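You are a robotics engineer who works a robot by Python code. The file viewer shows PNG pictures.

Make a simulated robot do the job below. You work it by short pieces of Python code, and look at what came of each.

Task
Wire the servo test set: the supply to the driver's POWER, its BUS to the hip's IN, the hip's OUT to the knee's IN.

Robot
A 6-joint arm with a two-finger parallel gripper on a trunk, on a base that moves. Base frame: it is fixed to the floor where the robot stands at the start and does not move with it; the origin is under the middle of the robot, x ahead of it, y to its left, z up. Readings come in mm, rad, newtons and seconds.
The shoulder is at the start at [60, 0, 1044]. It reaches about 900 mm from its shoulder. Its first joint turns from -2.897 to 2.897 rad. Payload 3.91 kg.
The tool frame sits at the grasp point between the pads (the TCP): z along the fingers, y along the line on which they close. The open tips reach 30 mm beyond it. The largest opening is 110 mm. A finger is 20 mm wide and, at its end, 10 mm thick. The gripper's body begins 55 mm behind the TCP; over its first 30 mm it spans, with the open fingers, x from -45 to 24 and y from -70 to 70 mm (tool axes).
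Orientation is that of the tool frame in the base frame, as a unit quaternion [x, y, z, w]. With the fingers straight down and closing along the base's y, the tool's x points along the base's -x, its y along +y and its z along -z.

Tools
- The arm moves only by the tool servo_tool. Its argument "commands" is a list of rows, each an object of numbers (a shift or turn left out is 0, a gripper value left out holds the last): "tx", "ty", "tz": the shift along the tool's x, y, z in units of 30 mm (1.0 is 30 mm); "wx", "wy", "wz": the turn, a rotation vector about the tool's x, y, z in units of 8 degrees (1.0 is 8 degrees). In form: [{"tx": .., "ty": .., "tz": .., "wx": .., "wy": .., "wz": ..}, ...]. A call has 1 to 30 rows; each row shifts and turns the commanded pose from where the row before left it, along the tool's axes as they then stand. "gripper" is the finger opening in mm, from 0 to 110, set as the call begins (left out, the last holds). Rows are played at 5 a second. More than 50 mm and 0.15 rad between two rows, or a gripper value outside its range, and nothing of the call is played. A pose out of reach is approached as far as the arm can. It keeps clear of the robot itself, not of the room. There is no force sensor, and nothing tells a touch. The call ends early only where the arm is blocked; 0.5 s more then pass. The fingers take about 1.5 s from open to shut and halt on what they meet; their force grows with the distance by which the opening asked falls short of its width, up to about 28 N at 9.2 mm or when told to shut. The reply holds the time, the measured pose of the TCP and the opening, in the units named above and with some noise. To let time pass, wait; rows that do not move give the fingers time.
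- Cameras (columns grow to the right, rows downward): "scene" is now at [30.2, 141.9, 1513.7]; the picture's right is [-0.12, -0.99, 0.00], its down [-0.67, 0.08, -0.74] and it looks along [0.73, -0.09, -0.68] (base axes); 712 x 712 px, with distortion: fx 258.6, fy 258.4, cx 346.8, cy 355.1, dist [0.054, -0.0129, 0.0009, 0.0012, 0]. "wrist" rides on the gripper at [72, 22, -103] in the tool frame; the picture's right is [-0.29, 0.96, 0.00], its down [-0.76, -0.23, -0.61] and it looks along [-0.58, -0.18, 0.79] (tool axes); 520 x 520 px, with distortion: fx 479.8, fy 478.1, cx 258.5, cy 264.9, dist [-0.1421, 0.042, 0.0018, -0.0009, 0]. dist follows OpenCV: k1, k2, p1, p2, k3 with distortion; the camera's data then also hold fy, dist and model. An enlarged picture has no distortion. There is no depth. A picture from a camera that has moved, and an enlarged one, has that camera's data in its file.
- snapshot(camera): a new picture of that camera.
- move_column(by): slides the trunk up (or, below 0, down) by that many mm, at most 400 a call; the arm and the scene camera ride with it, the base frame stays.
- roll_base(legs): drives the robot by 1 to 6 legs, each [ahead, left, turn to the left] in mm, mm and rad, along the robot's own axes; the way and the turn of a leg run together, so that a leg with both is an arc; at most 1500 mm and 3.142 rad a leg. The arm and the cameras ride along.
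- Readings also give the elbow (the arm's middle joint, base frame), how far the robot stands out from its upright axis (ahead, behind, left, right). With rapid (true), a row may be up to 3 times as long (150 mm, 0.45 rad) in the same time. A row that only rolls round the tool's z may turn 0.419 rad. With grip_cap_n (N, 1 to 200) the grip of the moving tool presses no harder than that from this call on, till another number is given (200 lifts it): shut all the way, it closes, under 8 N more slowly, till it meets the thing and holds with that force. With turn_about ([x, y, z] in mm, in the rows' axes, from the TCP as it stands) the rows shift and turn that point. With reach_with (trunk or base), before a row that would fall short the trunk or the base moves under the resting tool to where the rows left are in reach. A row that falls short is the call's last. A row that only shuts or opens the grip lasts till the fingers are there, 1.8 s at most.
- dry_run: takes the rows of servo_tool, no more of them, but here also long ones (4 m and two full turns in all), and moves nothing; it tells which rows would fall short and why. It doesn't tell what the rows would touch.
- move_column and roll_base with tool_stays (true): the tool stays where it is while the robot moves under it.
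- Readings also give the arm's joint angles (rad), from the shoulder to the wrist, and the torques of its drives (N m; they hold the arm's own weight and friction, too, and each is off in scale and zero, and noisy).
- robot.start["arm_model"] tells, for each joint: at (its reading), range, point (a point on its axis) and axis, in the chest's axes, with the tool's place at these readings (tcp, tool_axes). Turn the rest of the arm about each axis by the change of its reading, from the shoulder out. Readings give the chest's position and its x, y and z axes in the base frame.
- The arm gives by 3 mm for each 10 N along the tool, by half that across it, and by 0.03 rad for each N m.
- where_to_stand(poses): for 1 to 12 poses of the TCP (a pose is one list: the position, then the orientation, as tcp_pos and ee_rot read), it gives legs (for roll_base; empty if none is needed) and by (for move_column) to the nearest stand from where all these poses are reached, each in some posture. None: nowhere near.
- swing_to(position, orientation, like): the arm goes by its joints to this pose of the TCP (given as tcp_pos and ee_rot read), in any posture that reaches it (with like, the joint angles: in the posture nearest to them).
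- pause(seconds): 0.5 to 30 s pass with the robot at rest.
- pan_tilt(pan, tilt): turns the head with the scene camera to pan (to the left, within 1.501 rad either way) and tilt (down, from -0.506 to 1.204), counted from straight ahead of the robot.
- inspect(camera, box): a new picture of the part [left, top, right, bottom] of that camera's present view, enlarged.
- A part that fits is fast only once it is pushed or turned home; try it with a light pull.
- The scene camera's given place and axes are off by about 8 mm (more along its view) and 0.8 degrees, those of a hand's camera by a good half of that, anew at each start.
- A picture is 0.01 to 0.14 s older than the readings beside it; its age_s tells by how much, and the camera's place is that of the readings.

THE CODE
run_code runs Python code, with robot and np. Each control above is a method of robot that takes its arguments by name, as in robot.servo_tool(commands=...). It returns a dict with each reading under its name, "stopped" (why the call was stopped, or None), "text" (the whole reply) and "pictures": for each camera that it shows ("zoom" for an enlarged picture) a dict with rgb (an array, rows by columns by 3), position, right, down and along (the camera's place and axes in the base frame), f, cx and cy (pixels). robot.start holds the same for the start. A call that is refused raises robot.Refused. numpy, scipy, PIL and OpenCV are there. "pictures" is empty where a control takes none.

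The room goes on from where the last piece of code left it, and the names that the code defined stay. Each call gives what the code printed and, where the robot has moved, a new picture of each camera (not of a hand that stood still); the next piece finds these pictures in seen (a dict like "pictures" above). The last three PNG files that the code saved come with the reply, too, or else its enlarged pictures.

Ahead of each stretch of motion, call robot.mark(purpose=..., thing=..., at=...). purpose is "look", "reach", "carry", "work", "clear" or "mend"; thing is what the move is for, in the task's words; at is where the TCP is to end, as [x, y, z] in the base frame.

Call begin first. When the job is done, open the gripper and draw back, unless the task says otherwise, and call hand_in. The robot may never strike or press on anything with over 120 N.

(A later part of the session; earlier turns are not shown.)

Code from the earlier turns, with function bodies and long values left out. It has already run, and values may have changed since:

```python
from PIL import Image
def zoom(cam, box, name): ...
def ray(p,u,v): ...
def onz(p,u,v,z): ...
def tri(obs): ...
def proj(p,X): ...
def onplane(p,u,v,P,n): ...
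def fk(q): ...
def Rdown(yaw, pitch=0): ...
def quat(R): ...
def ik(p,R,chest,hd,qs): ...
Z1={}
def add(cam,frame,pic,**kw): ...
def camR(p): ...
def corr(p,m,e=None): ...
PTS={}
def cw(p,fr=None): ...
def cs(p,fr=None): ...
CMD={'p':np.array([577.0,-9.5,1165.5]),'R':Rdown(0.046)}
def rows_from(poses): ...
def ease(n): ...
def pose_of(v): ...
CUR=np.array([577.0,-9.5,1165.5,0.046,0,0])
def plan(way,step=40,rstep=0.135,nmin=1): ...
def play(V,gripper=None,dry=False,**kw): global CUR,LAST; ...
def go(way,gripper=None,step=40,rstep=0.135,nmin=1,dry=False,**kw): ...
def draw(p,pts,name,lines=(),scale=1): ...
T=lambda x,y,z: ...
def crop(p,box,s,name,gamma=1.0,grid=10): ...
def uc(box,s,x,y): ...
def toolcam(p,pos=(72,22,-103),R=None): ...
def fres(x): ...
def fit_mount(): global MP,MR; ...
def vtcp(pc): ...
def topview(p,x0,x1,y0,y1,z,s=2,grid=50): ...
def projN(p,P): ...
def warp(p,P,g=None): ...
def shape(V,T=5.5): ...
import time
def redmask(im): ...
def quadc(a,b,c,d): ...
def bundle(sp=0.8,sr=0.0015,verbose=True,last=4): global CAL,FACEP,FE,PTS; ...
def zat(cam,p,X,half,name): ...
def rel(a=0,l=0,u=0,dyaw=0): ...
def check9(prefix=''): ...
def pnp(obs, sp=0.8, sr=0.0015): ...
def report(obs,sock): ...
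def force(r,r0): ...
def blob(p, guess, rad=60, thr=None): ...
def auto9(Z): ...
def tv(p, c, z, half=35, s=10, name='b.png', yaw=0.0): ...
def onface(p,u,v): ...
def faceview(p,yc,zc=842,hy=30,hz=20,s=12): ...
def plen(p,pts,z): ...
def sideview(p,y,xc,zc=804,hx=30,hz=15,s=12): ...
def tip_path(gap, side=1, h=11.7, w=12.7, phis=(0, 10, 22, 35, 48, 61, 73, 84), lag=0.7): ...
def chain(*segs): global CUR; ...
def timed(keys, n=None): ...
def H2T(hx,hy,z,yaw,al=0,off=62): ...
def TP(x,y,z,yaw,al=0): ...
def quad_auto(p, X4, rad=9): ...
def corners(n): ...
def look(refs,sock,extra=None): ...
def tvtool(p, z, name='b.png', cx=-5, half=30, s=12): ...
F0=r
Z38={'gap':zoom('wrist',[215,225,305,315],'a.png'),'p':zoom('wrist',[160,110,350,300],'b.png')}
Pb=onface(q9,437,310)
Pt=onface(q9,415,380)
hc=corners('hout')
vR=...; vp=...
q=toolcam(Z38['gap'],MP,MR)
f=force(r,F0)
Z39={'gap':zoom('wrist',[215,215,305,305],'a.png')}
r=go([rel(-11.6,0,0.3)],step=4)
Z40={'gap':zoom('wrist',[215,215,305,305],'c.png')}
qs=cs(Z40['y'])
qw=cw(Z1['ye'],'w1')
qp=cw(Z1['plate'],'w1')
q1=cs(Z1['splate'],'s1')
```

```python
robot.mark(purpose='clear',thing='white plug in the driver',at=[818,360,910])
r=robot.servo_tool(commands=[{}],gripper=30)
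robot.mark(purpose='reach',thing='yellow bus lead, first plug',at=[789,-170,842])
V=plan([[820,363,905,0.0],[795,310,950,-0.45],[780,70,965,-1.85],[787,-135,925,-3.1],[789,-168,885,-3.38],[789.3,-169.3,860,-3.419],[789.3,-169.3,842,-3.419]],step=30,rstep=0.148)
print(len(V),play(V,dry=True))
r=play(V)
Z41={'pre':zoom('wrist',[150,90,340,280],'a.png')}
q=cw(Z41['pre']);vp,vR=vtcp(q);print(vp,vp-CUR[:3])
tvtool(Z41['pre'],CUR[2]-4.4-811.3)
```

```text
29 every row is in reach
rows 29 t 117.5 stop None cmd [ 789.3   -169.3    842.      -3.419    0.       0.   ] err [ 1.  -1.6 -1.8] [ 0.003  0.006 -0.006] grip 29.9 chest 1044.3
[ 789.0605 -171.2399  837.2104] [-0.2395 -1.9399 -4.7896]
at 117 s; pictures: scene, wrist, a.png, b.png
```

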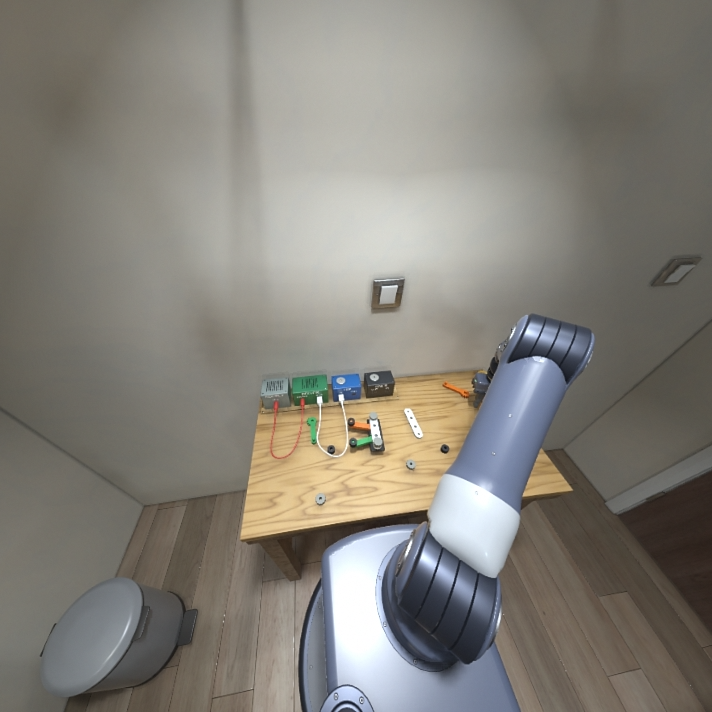

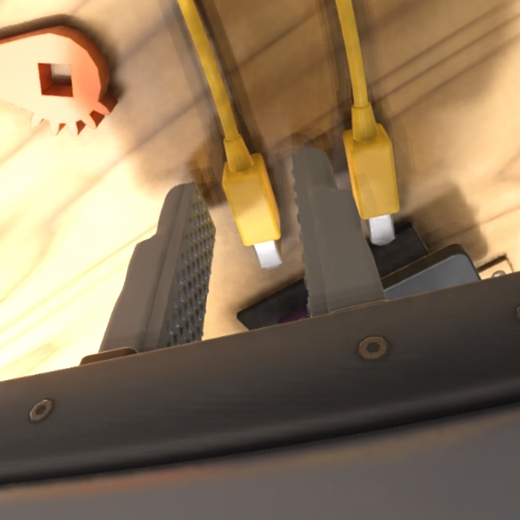

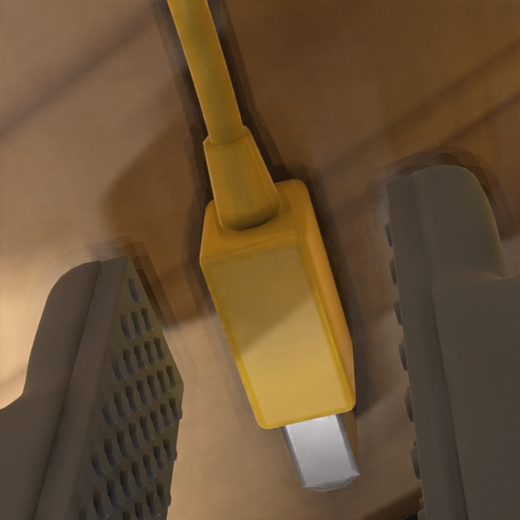

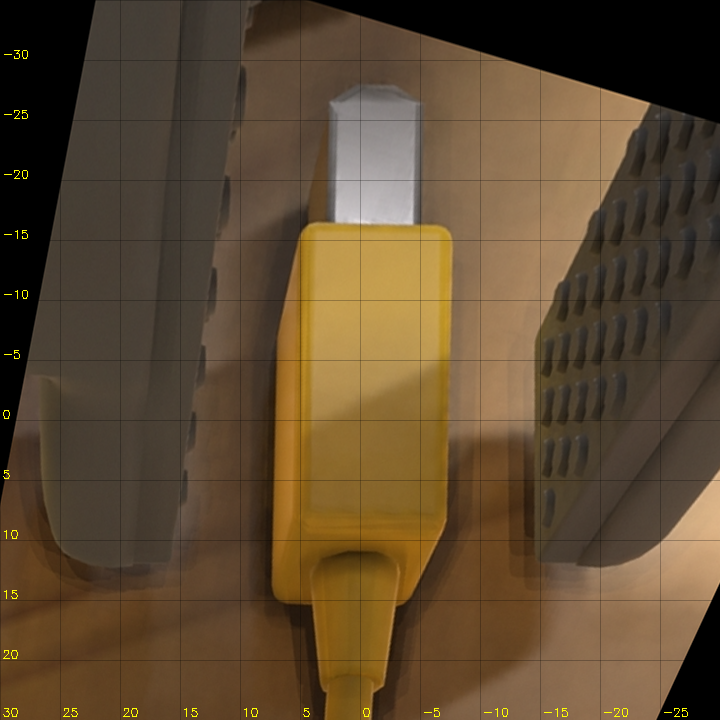

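```python
robot.mark(purpose='work',thing='yellow plug: tip it onto its flat side',at=[798,-138,845])
V=tip_path(9.8,side=-1)
v0=CUR.copy();v0[:3]-=CMD['R'][:,1]*5.5
V=np.vstack([v0,V]);r=play(V)
time.sleep(0.8)
Z42={'pre':zoom('wrist',[190,80,420,310],'a.png')}
tvtool(Z42['pre'],CUR[2]-4.4-808.9,half=40,s=9)
```

```text
rows 9 t 120.4 stop None cmd [ 798.395 -137.361  844.453   -3.419    0.       0.   ] err [ 2.3  0.2 -0.3] [ 0.003  0.006 -0.004] grip 29.9 chest 1044.3
at 120 s; pictures: scene, wrist, a.png, b.png
```

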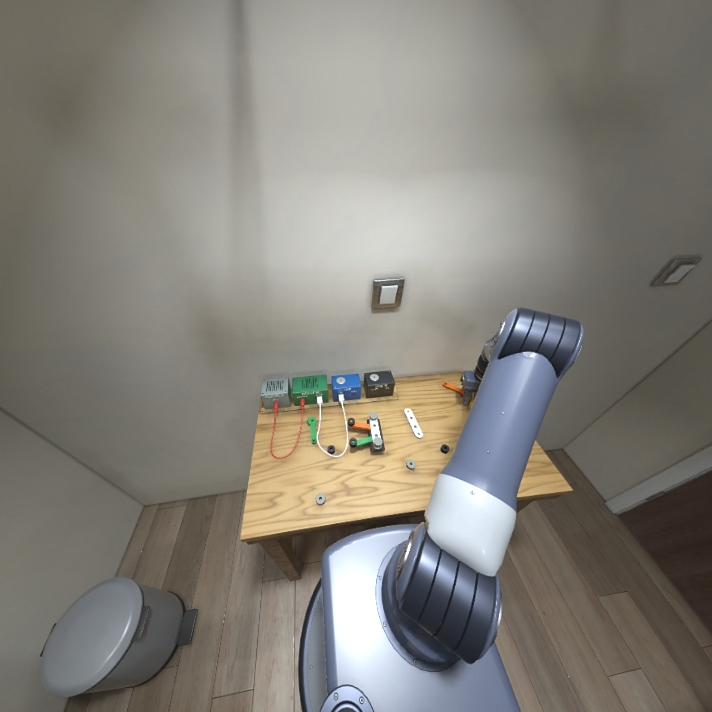

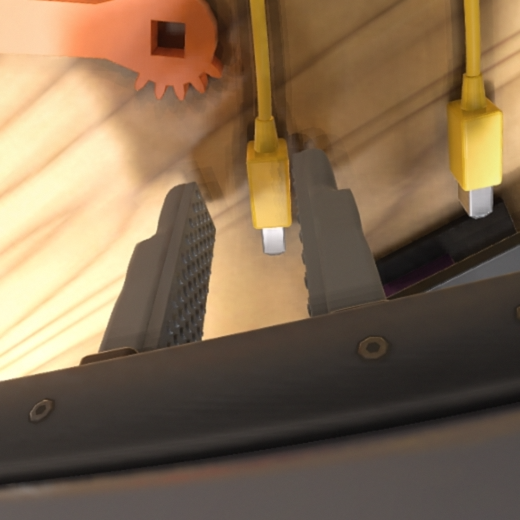

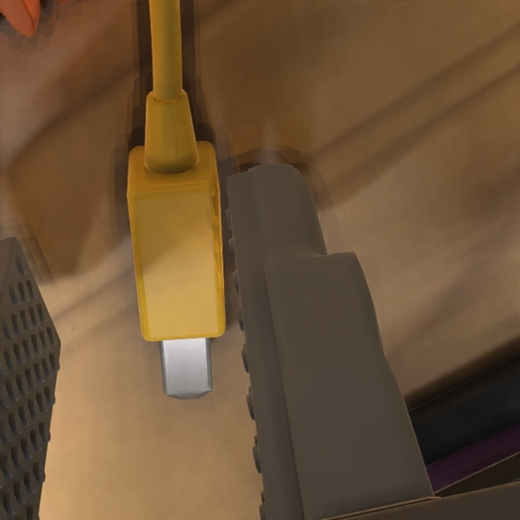

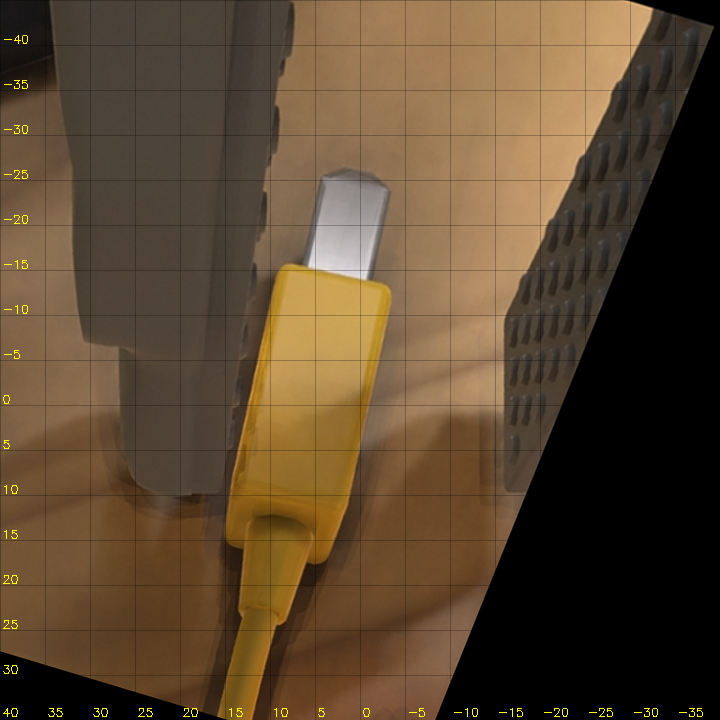

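```python
print(r['joint angles'])
robot.mark(purpose='mend',thing='yellow plug: tip it the other way onto its flat side',at=[787,-172,845])
ty=CMD['R'][:,1].copy()
v1=CUR.copy();v1[:3]+=ty*4.5;v1[2]=843;v1[3]=-3.46
v2=CUR.copy();v2[:3]+=ty*9;v2[2]=842;v2[3]=-3.51
keep=(CUR.copy(),CMD['R'].copy())
CUR=v2.copy();CMD['R']=pose_of(v2)[1]
V=tip_path(3.0,side=1)
CUR,CMD['R']=keep
V=np.vstack([v1,v2,V]);t=play(V,dry=True);print(t)
if t.startswith('every'):
    r=play(V,gripper=26);print(r['joint angles'])
    time.sleep(0.8)
    Z43={'pre':zoom('wrist',[140,70,400,330],'a.png')}
    tvtool(Z43['pre'],CUR[2]-4.4-808.9,half=40,s=9)
```

```text
[0.67, 1.005, 0.0, 1.166, -0.002, 0.974, 2.798]
every row is in reach
rows 10 t 123.0 stop None cmd [ 786.419 -170.654  844.453   -3.51     0.       0.   ] err [-0.4 -0.8 -0.6] [ 0.001  0.004 -0.002] grip 25.7 chest 1044.3
[0.735, 1.028, 0.0, 1.119, 0.002, 0.997, 2.82]
at 123 s; pictures: scene, wrist, a.png, b.png
```

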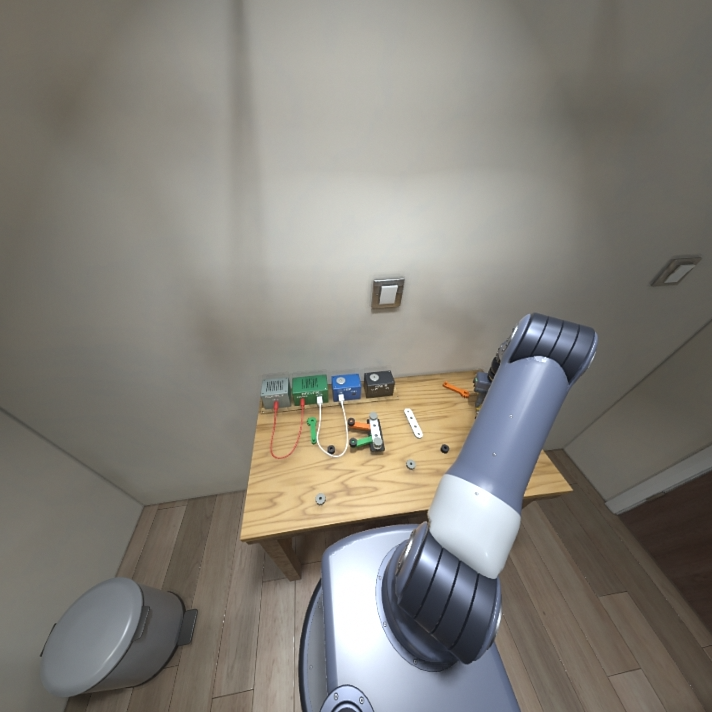

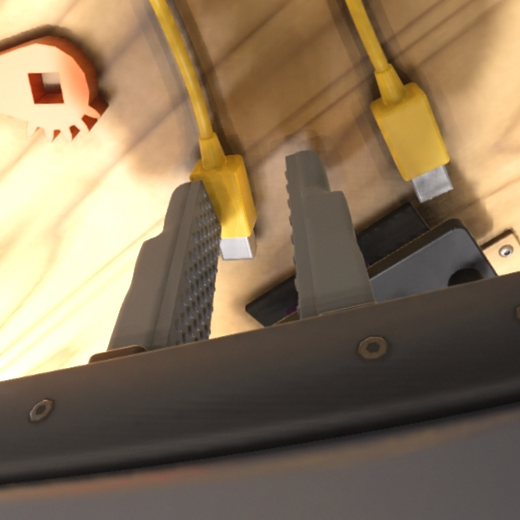

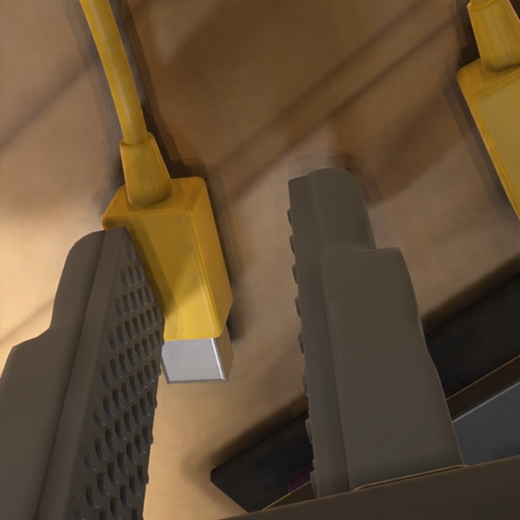

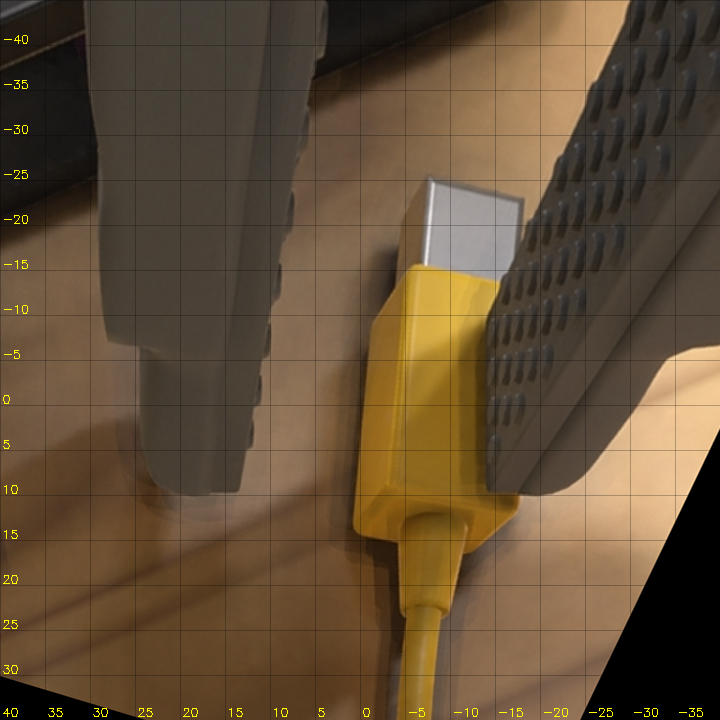

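```python
r=robot.pause(seconds=0.7)
Z44={'pre':zoom('wrist',[170,120,320,270],'a.png')}
tvtool(Z44['pre'],CUR[2]-4.4-808.9,half=30,s=12)
```

```text
at 124 s; pictures: scene, wrist, a.png, b.png
```

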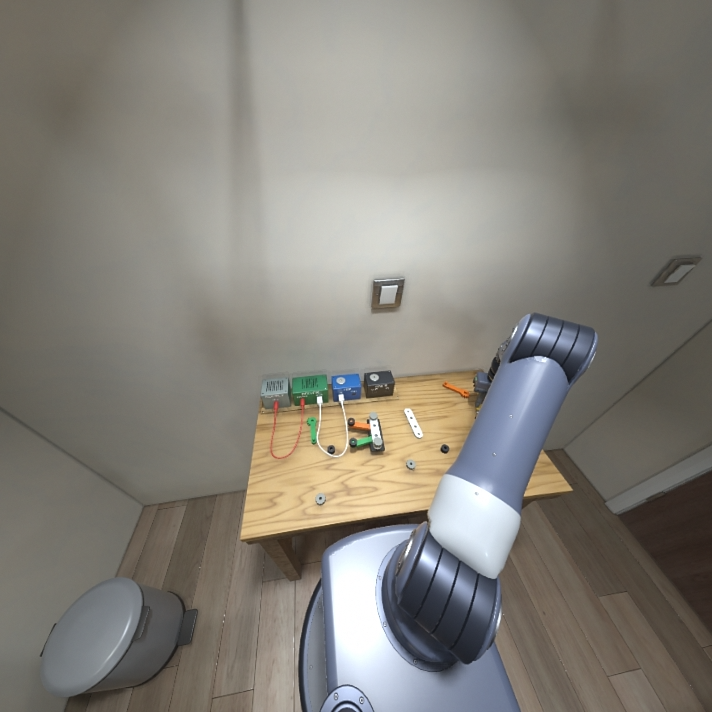

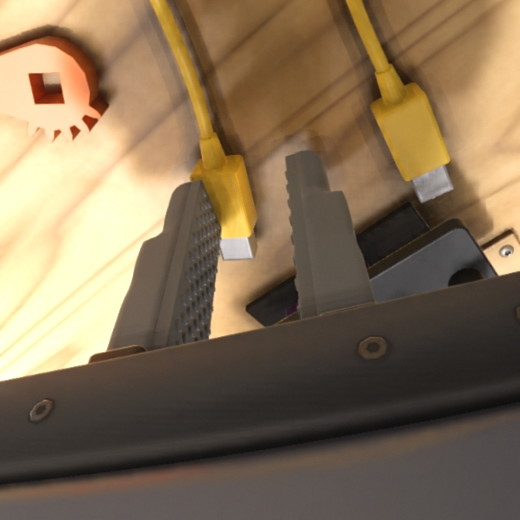

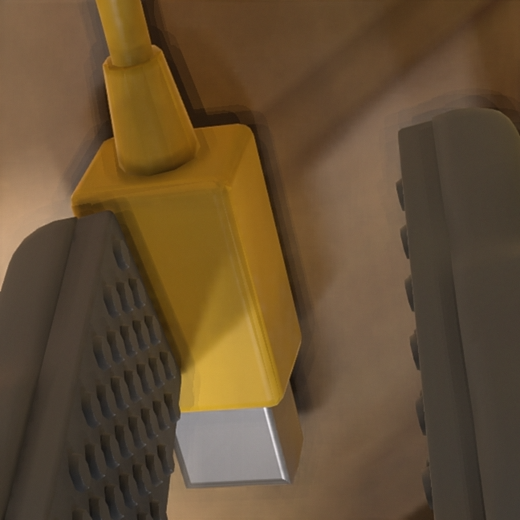

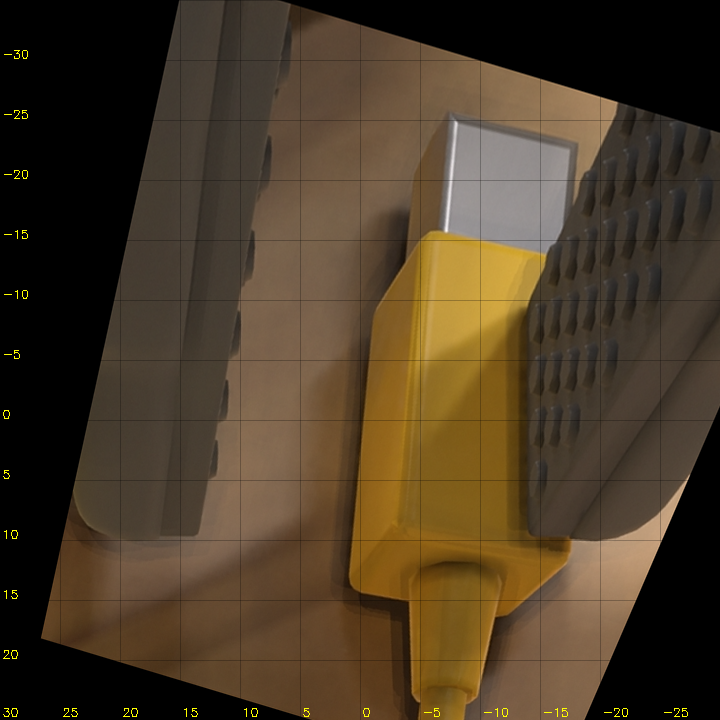

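```python
robot.mark(purpose='reach',thing='yellow bus lead, first plug',at=[791,-160,833])
v=CUR.copy();v[2]+=3.2;v[3]=-3.55;v[:3]-=CMD['R'][:,1]*1.5
r=go([v],step=4)
time.sleep(0.8)
Z45={'pre':zoom('wrist',[160,70,470,330],'a.png')}
tvtool(Z45['pre'],CUR[2]-5-808.9,half=40,s=9)
```

```text
rows 1 t 124.4 stop None cmd [ 786.96  -169.254  847.653   -3.55     0.       0.   ] err [ 1.   0.4 -1.1] [ 0.     0.    -0.001] grip 25.8 chest 1044.3
at 124 s; pictures: scene, wrist, a.png, b.png
```

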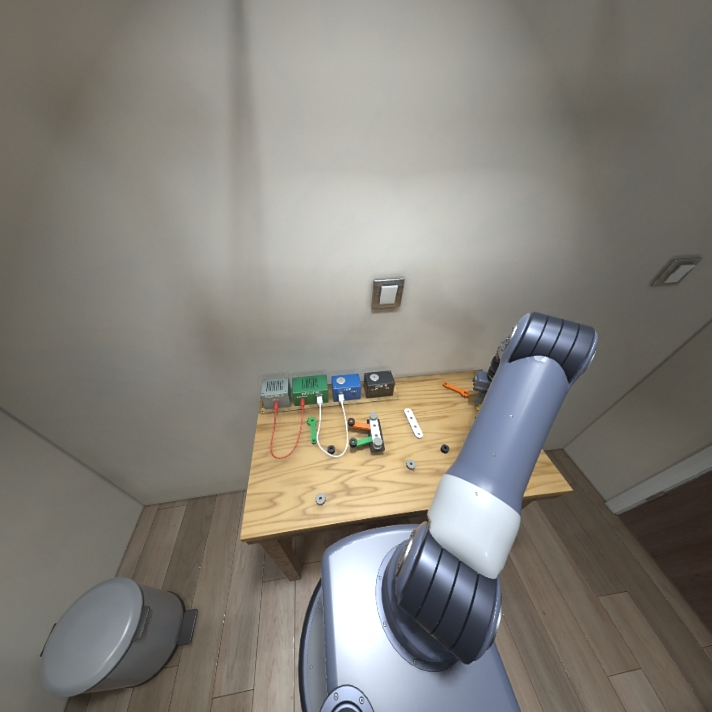

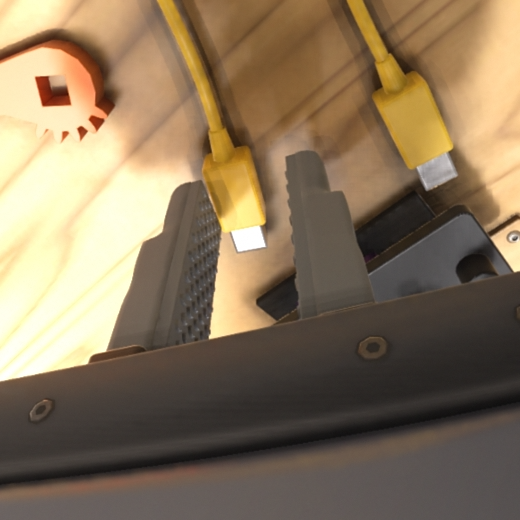

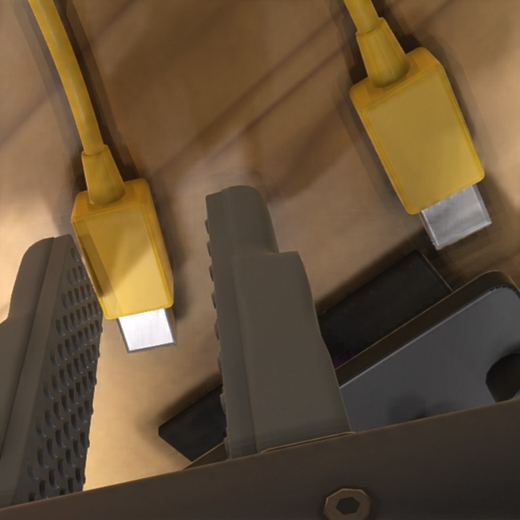

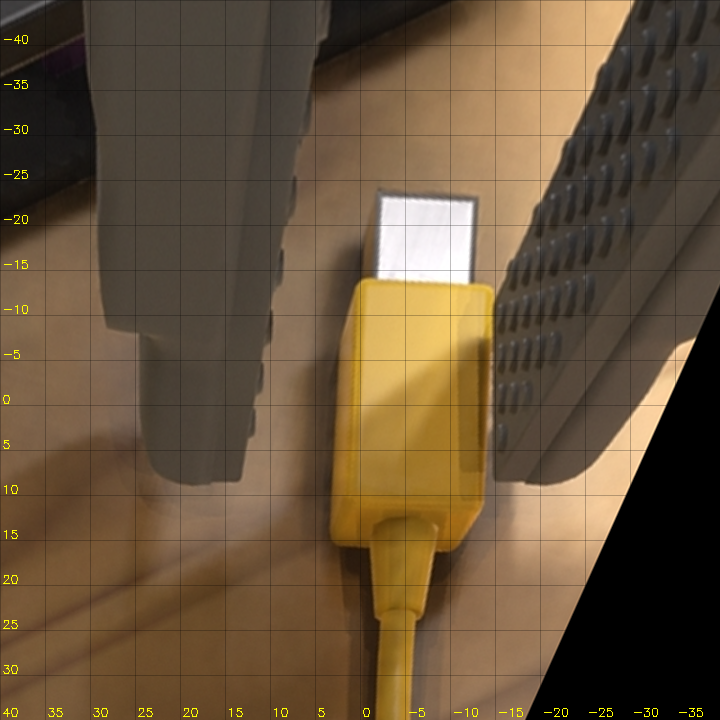

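```python
v=CUR.copy();v[:3]+=CMD['R']@np.array([2.3,-6.4,0]);v[3]=-3.594
v1=v.copy();v1[2]=845;v[2]=833.2
r=go([v1,v],step=7);print(r['joint angles'])
Z46={'pre':zoom('wrist',[160,110,350,300],'a.png')}
tvtool(Z46['pre'],20.1,name='b.png')
```

```text
rows 4 t 125.7 stop None cmd [ 791.612 -164.294  833.2     -3.594    0.       0.   ] err [ 2.2 -1.3 -0.6] [0.003 0.005 0.005] grip 25.8 chest 1044.3
[0.719, 1.051, 0.0, 1.115, 0.002, 0.979, 2.916]
at 126 s; pictures: scene, wrist, a.png, b.png
```

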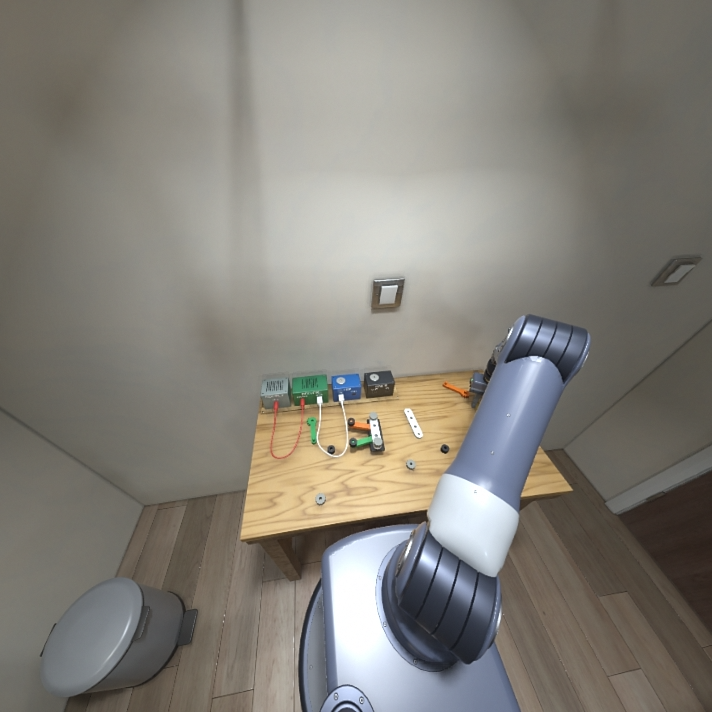

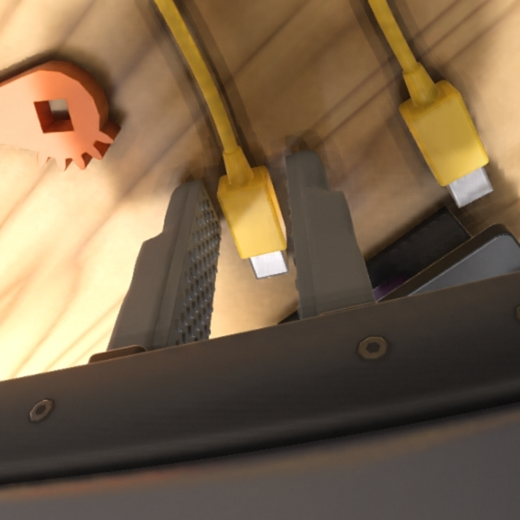

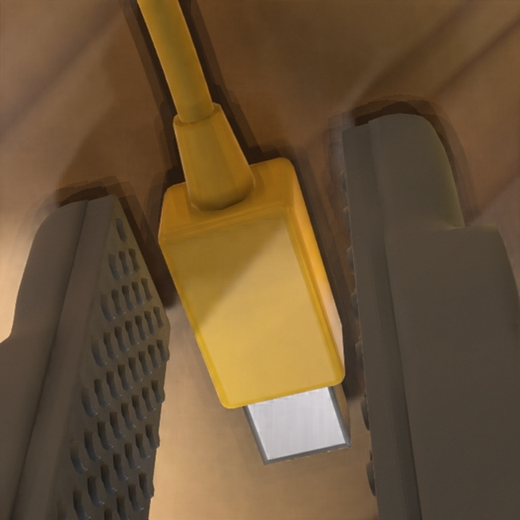

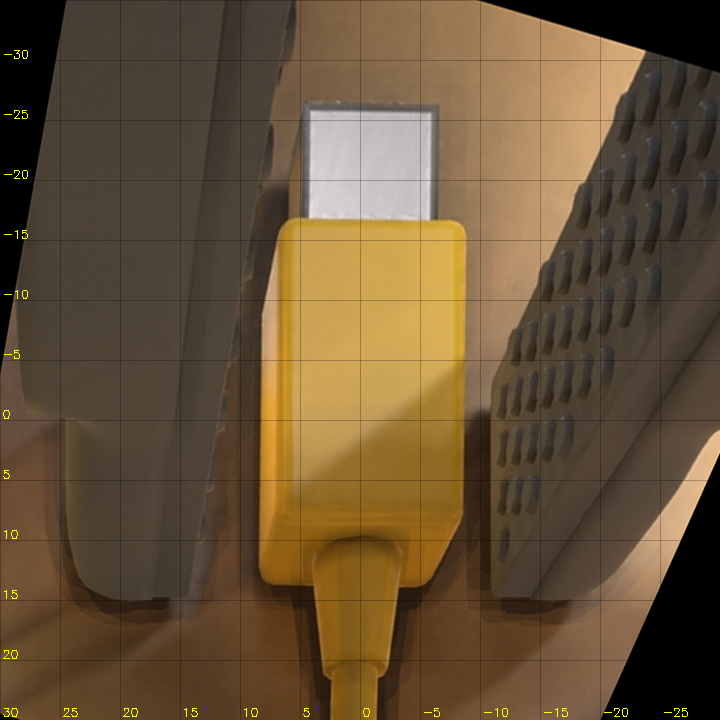

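```python
r=robot.servo_tool(commands=[{}],gripper=0);print(r['gripper_width'])
Z46['p']=zoom('wrist',[160,110,350,300],'b.png')
robot.mark(purpose='carry',thing='yellow bus lead to the hip OUT socket',at=[822,250,866])
V=timed([(3,TP(790,-167,890,-3.57)),(9,TP(772,-185,1110,-3.35)),(12,TP(765,-190,1170,-3.2)),(16,TP(765,-188,1222,-2.95,0.08))])
t=play(V,dry=True);print(t)
if t.startswith('every'):
    r=play(V)
    Z47={'s':zoom('scene',[420,300,560,440],'a.png')}
```

```text
14.8
max step 42.4 0.087
every row is in reach
rows 16 t 129.8 stop None cmd [ 765.    -188.    1222.      -2.95    -0.079   -0.015] err [ 1.7 -1.7  0.1] [ 0.002  0.002 -0.001] grip 14.8 chest 1044.3
at 130 s; pictures: scene, wrist, b.png, a.png
```

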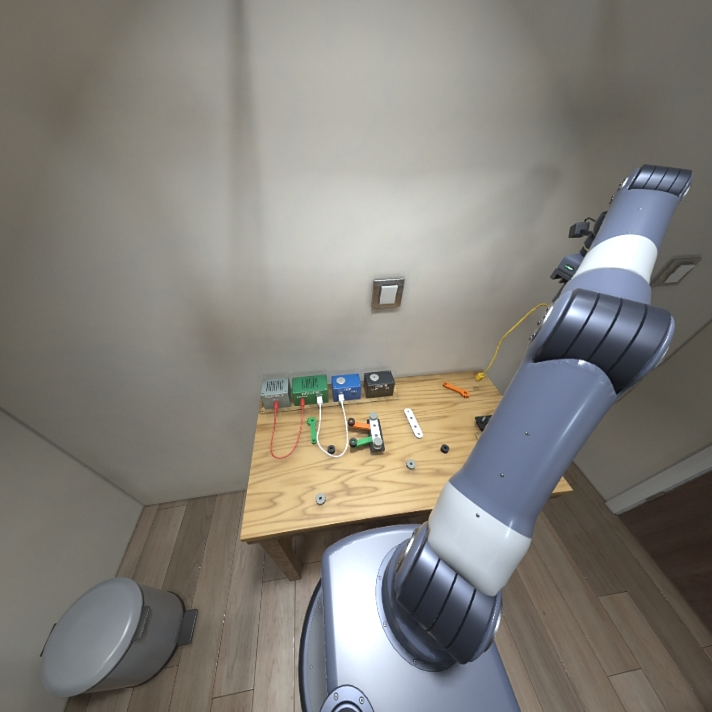

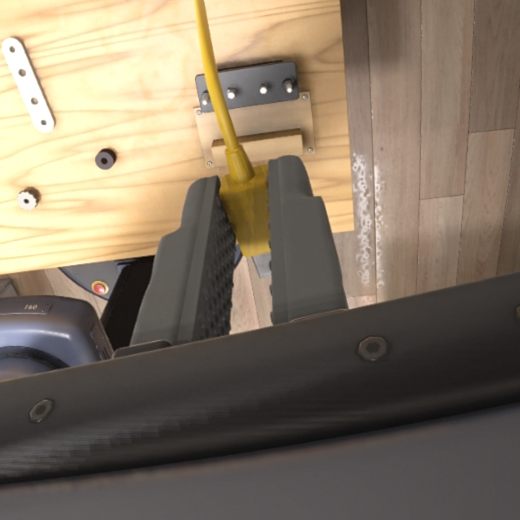

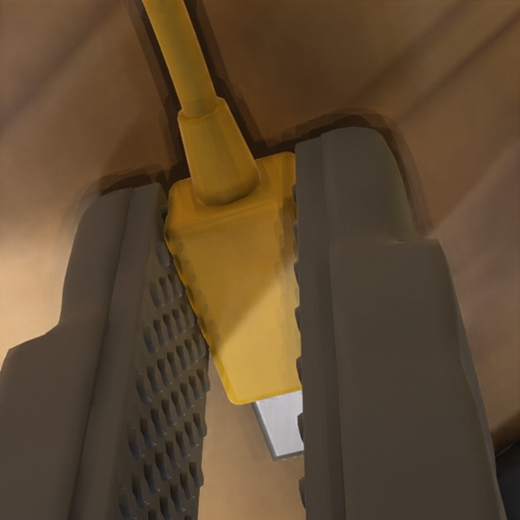

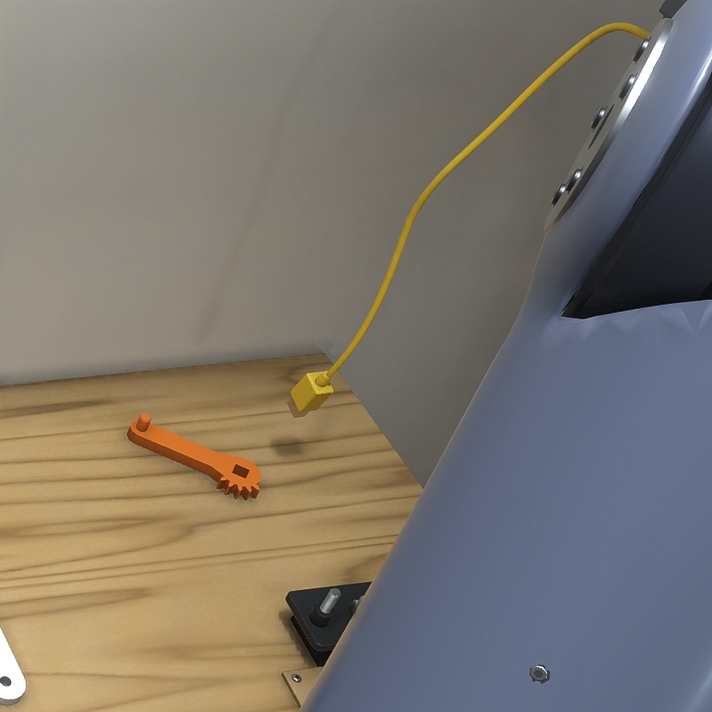

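```python
def HT(hx,hy,z,yaw,al=0,off=45): return TP(hx+off*np.cos(yaw),hy+off*np.sin(yaw),z,yaw,al)
V=timed([(4,HT(795,-140,1232,-2.5,0.08)),(10,HT(778,-30,1235,-1.68,0.04)),(16,HT(768,85,1232,-0.86)),(21,HT(765,125,1226,-0.18)),(24,HT(765,128,1215,0.047))])
t=play(V,dry=True);print(t)
if t.startswith('every'):
    r=play(V)
    time.sleep(1.5)
    Z48={'s':zoom('scene',[340,300,480,460],'a.png')}
```

```text
max step 23.3 0.149
every row is in reach
rows 24 t 138.3 stop None cmd [ 809.95   130.114 1215.       0.047    0.       0.   ] err [ 1.6  0.7 -1.1] [-0.004 -0.002 -0.003] grip 14.9 chest 1044.6
at 138 s; pictures: scene, wrist, a.png
```

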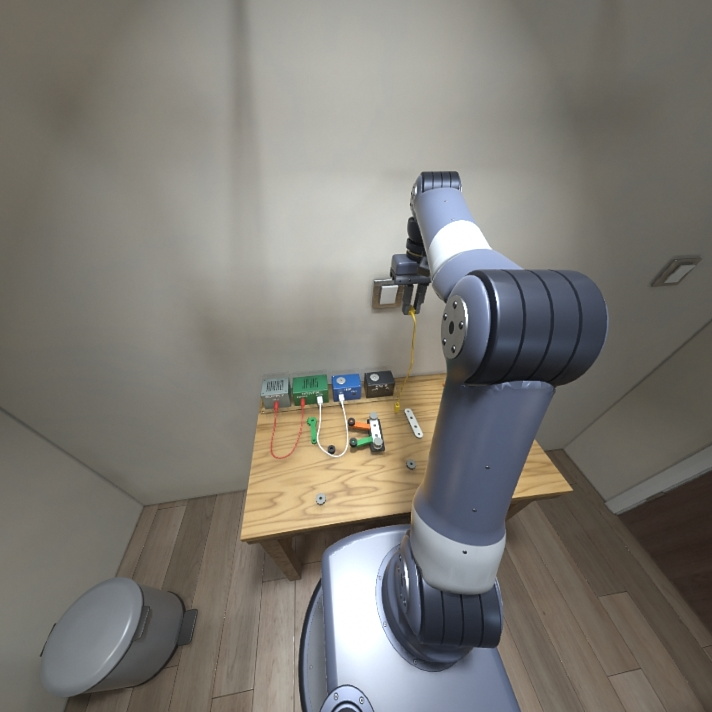

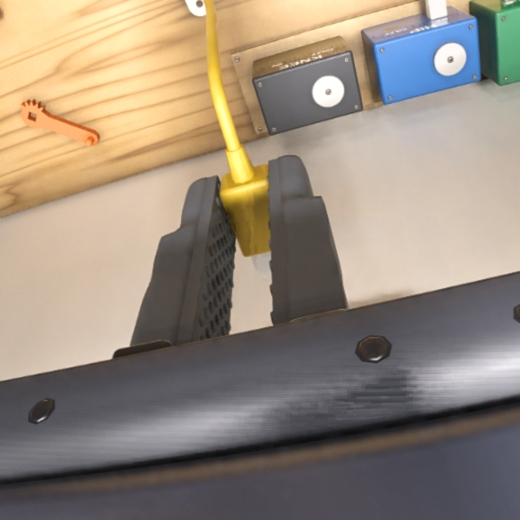

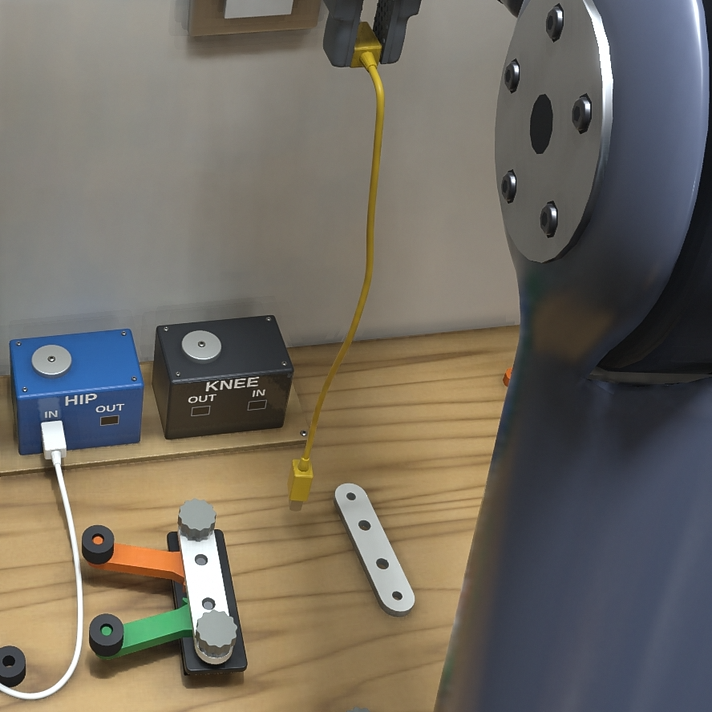

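```python
Z48['p']=zoom('scene',[376,386,420,430],'a.png')
q=cs(Z48['p']);zr=CUR[2]-344
u,v=proj(q,onz(cs(Z48['s']),303,464,zr));X=onz(q,u,v,zr);print(X,X-CUR[:3])
tv(q,(int(X[0]),int(X[1])),zr,half=30,s=12);
```

```text
[777.0163 123.9552 871.    ] [ -32.934   -6.159 -344.   ]
at 138 s; pictures: a.png, b.png
```

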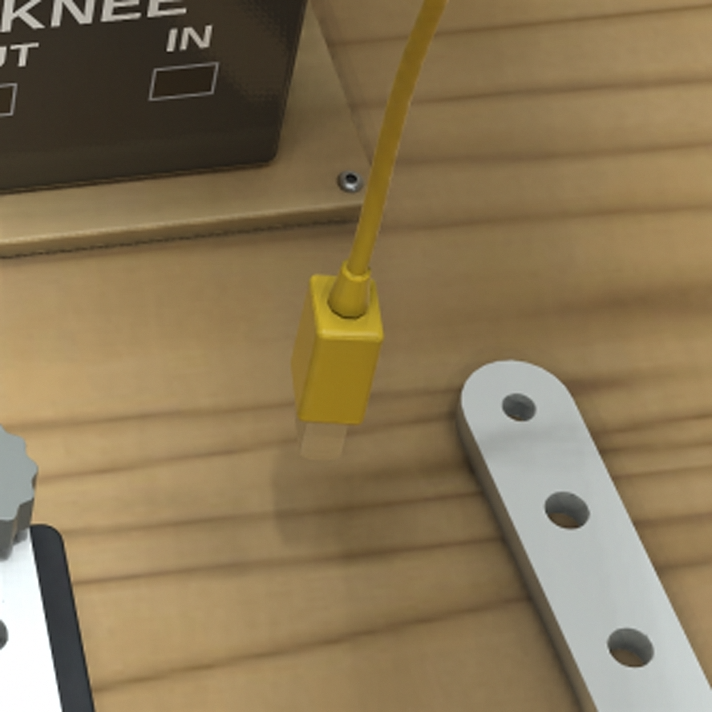

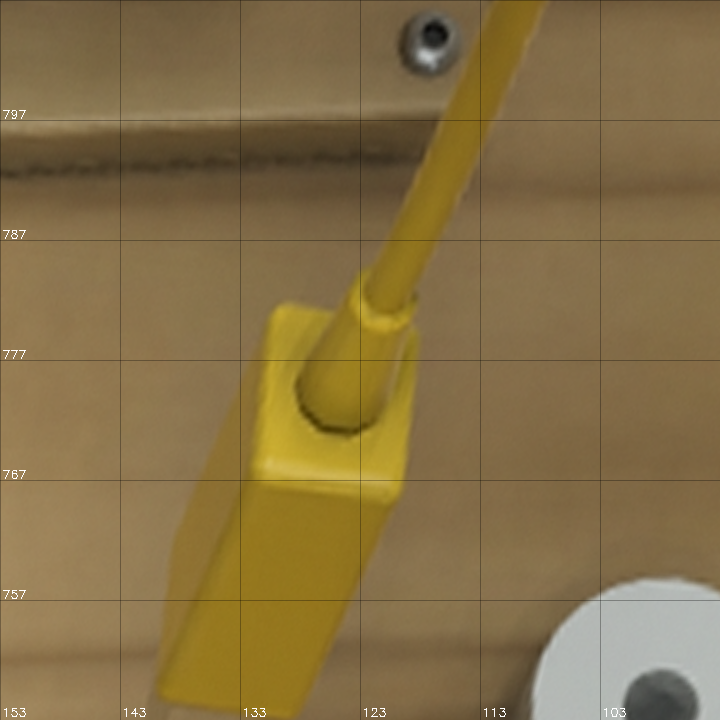

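```python
V=timed([(4,TP(833,136,1200,0.047)),(9,TP(835,136,1178,0.047)),(13,TP(770,138,1166,0.047)),(18,TP(680,140,1128,0.047)),(23,TP(640,140,1075,0.047))])
t=play(V,dry=True);print(t)
if t.startswith('every'):
    r=play(V)
    time.sleep(1.5)
    Z49={'s':zoom('scene',[350,375,450,475],'a.png')}
    Z49['w']=zoom('wrist',[130,0,390,260],'b.png')
```

```text
max step 21.5 0.0
every row is in reach
rows 23 t 143.8 stop None cmd [ 640.     140.    1075.       0.047    0.       0.   ] err [ 2.  -0.2 -0.9] [-0.004 -0.004 -0.003] grip 14.8 chest 1043.7
at 144 s; pictures: scene, wrist, a.png, b.png
```

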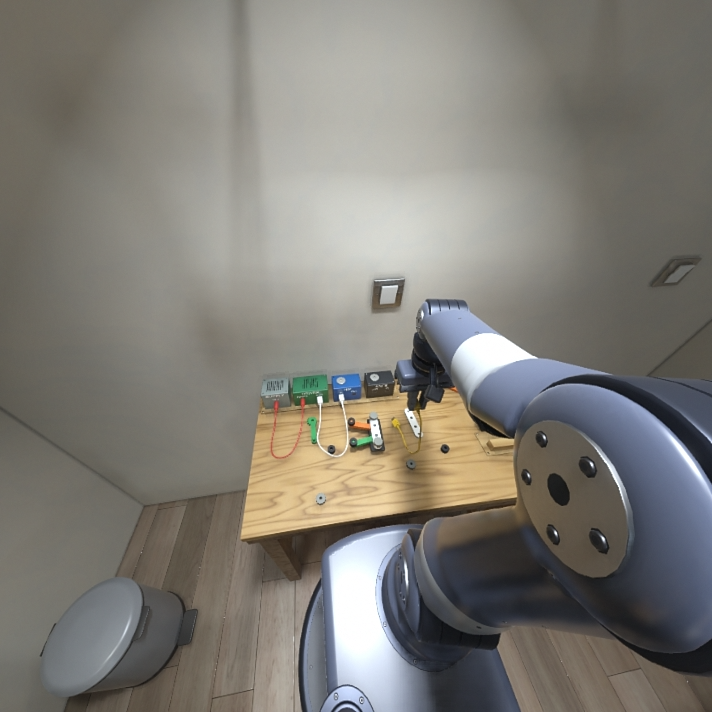

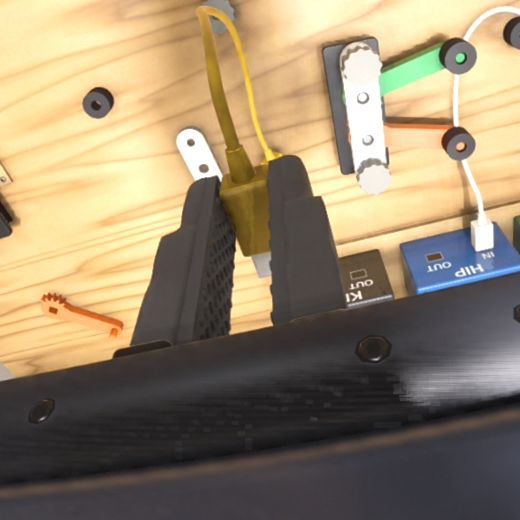

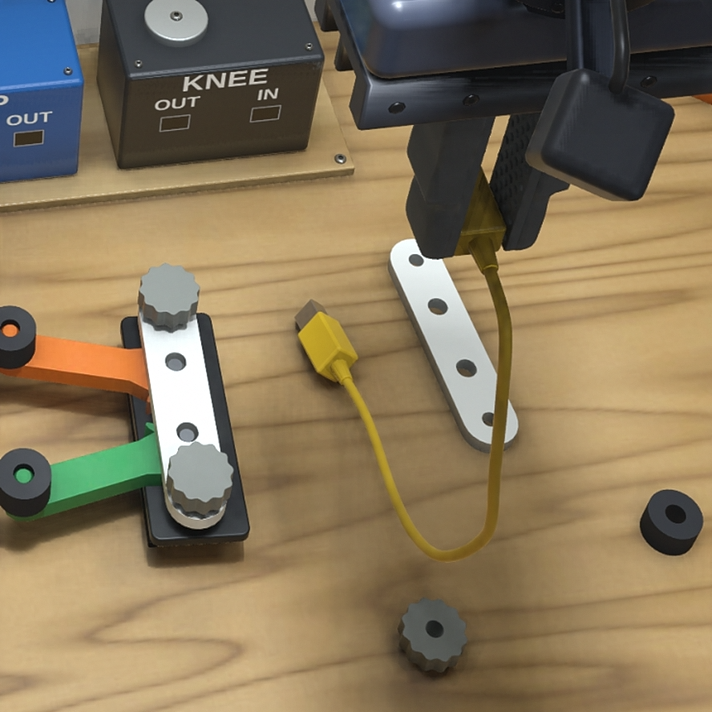

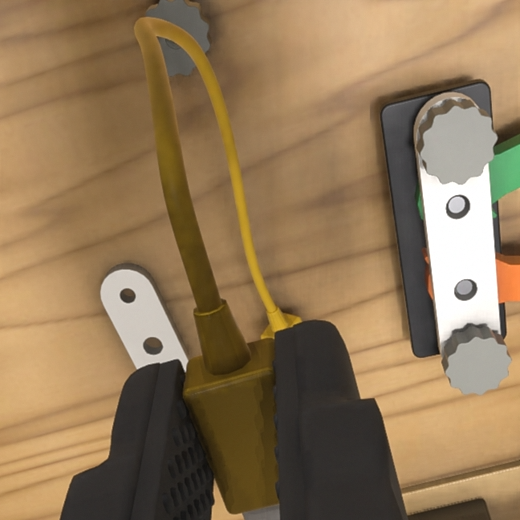

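```python
Z49['p']=zoom('scene',[378,405,414,441],'a.png')
tv(cs(Z49['p']),(755,132),806,half=35,s=10);
```

```text
at 144 s; pictures: a.png, b.png
```

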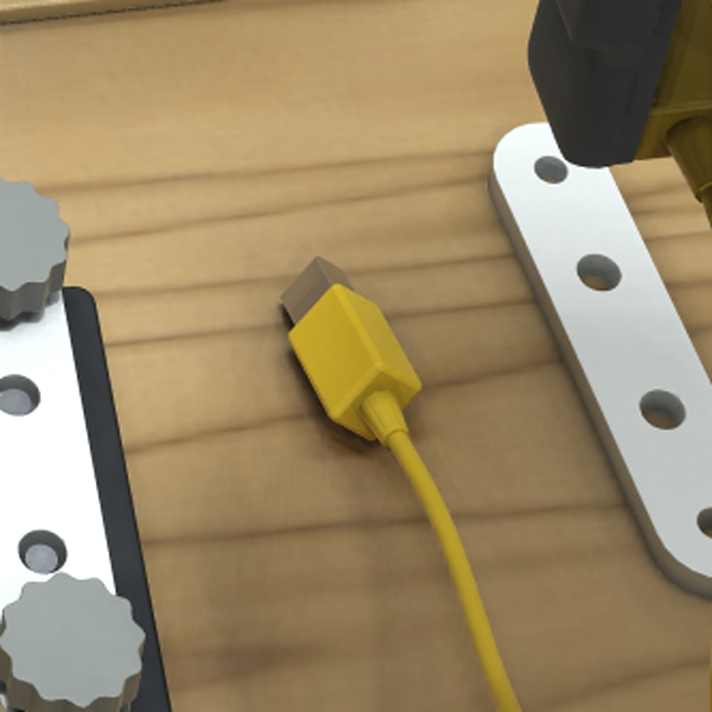

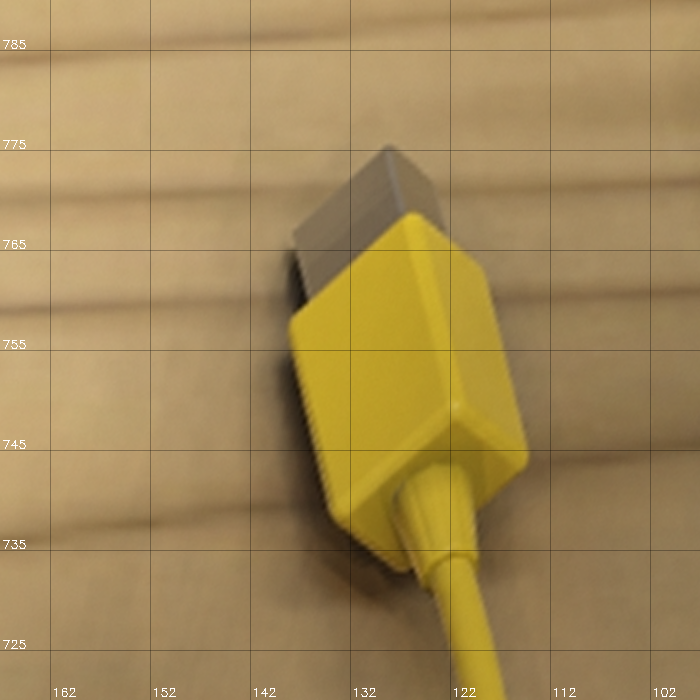

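```python
V=timed([(4,HT(603,140,1062,-0.42)),(8,HT(612,140,1040,-0.85))])
r=play(V)
time.sleep(1.0)
Z50={'s':zoom('scene',[350,375,450,475],'a.png'),'p':zoom('scene',[378,405,414,441],'b.png')}
```

```text
max step 8.9 0.154
Traceback (most recent call last):
  File "code100", line 2, in <module>
    r=play(V)
  File "code14", line 46, in play
    r=robot.servo_tool(**a)
Refused: row 3 steps farther than a row can; nothing moved
at 144 s; pictures: scene, wrist
```

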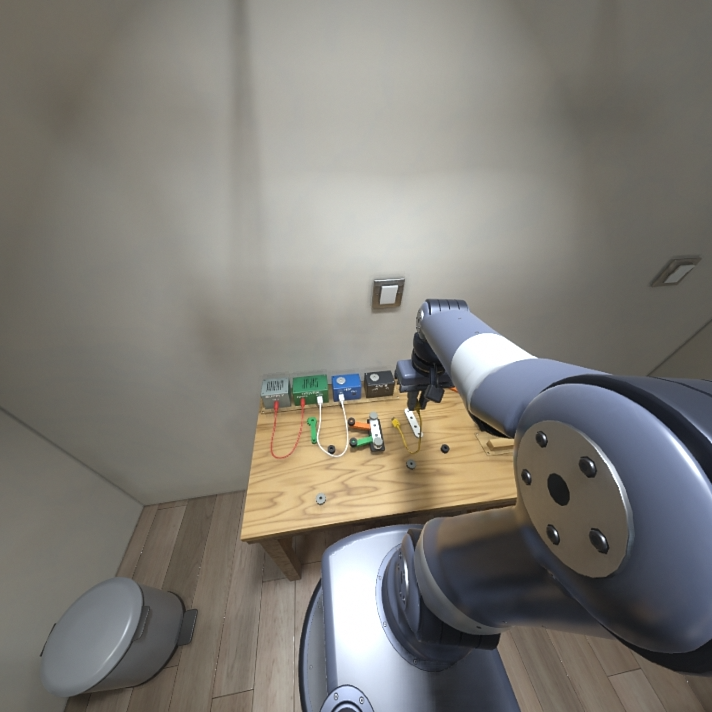

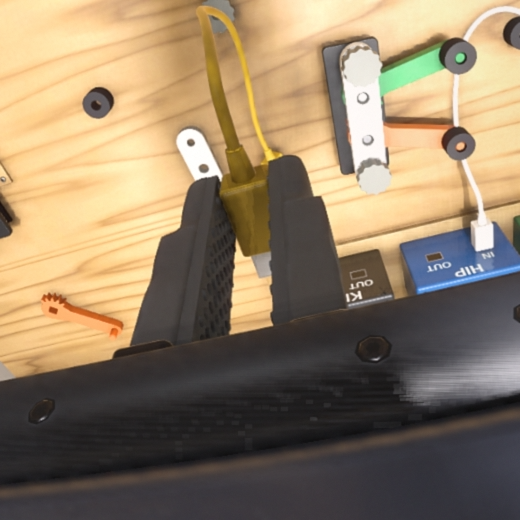

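```python
r=go([HT(603,140,1064,-0.42),HT(612,140,1042,-0.85)],rstep=0.14)
time.sleep(1.0)
Z50={'s':zoom('scene',[350,375,450,475],'a.png'),'p':zoom('scene',[378,405,414,441],'b.png')}
```

```text
rows 9 t 146.1 stop None cmd [ 641.699  106.192 1042.      -0.85     0.       0.   ] err [ 1.5 -0.5 -0.4] [-0.001  0.003 -0.001] grip 14.8 chest 1043.7
at 146 s; pictures: scene, wrist, a.png, b.png
```

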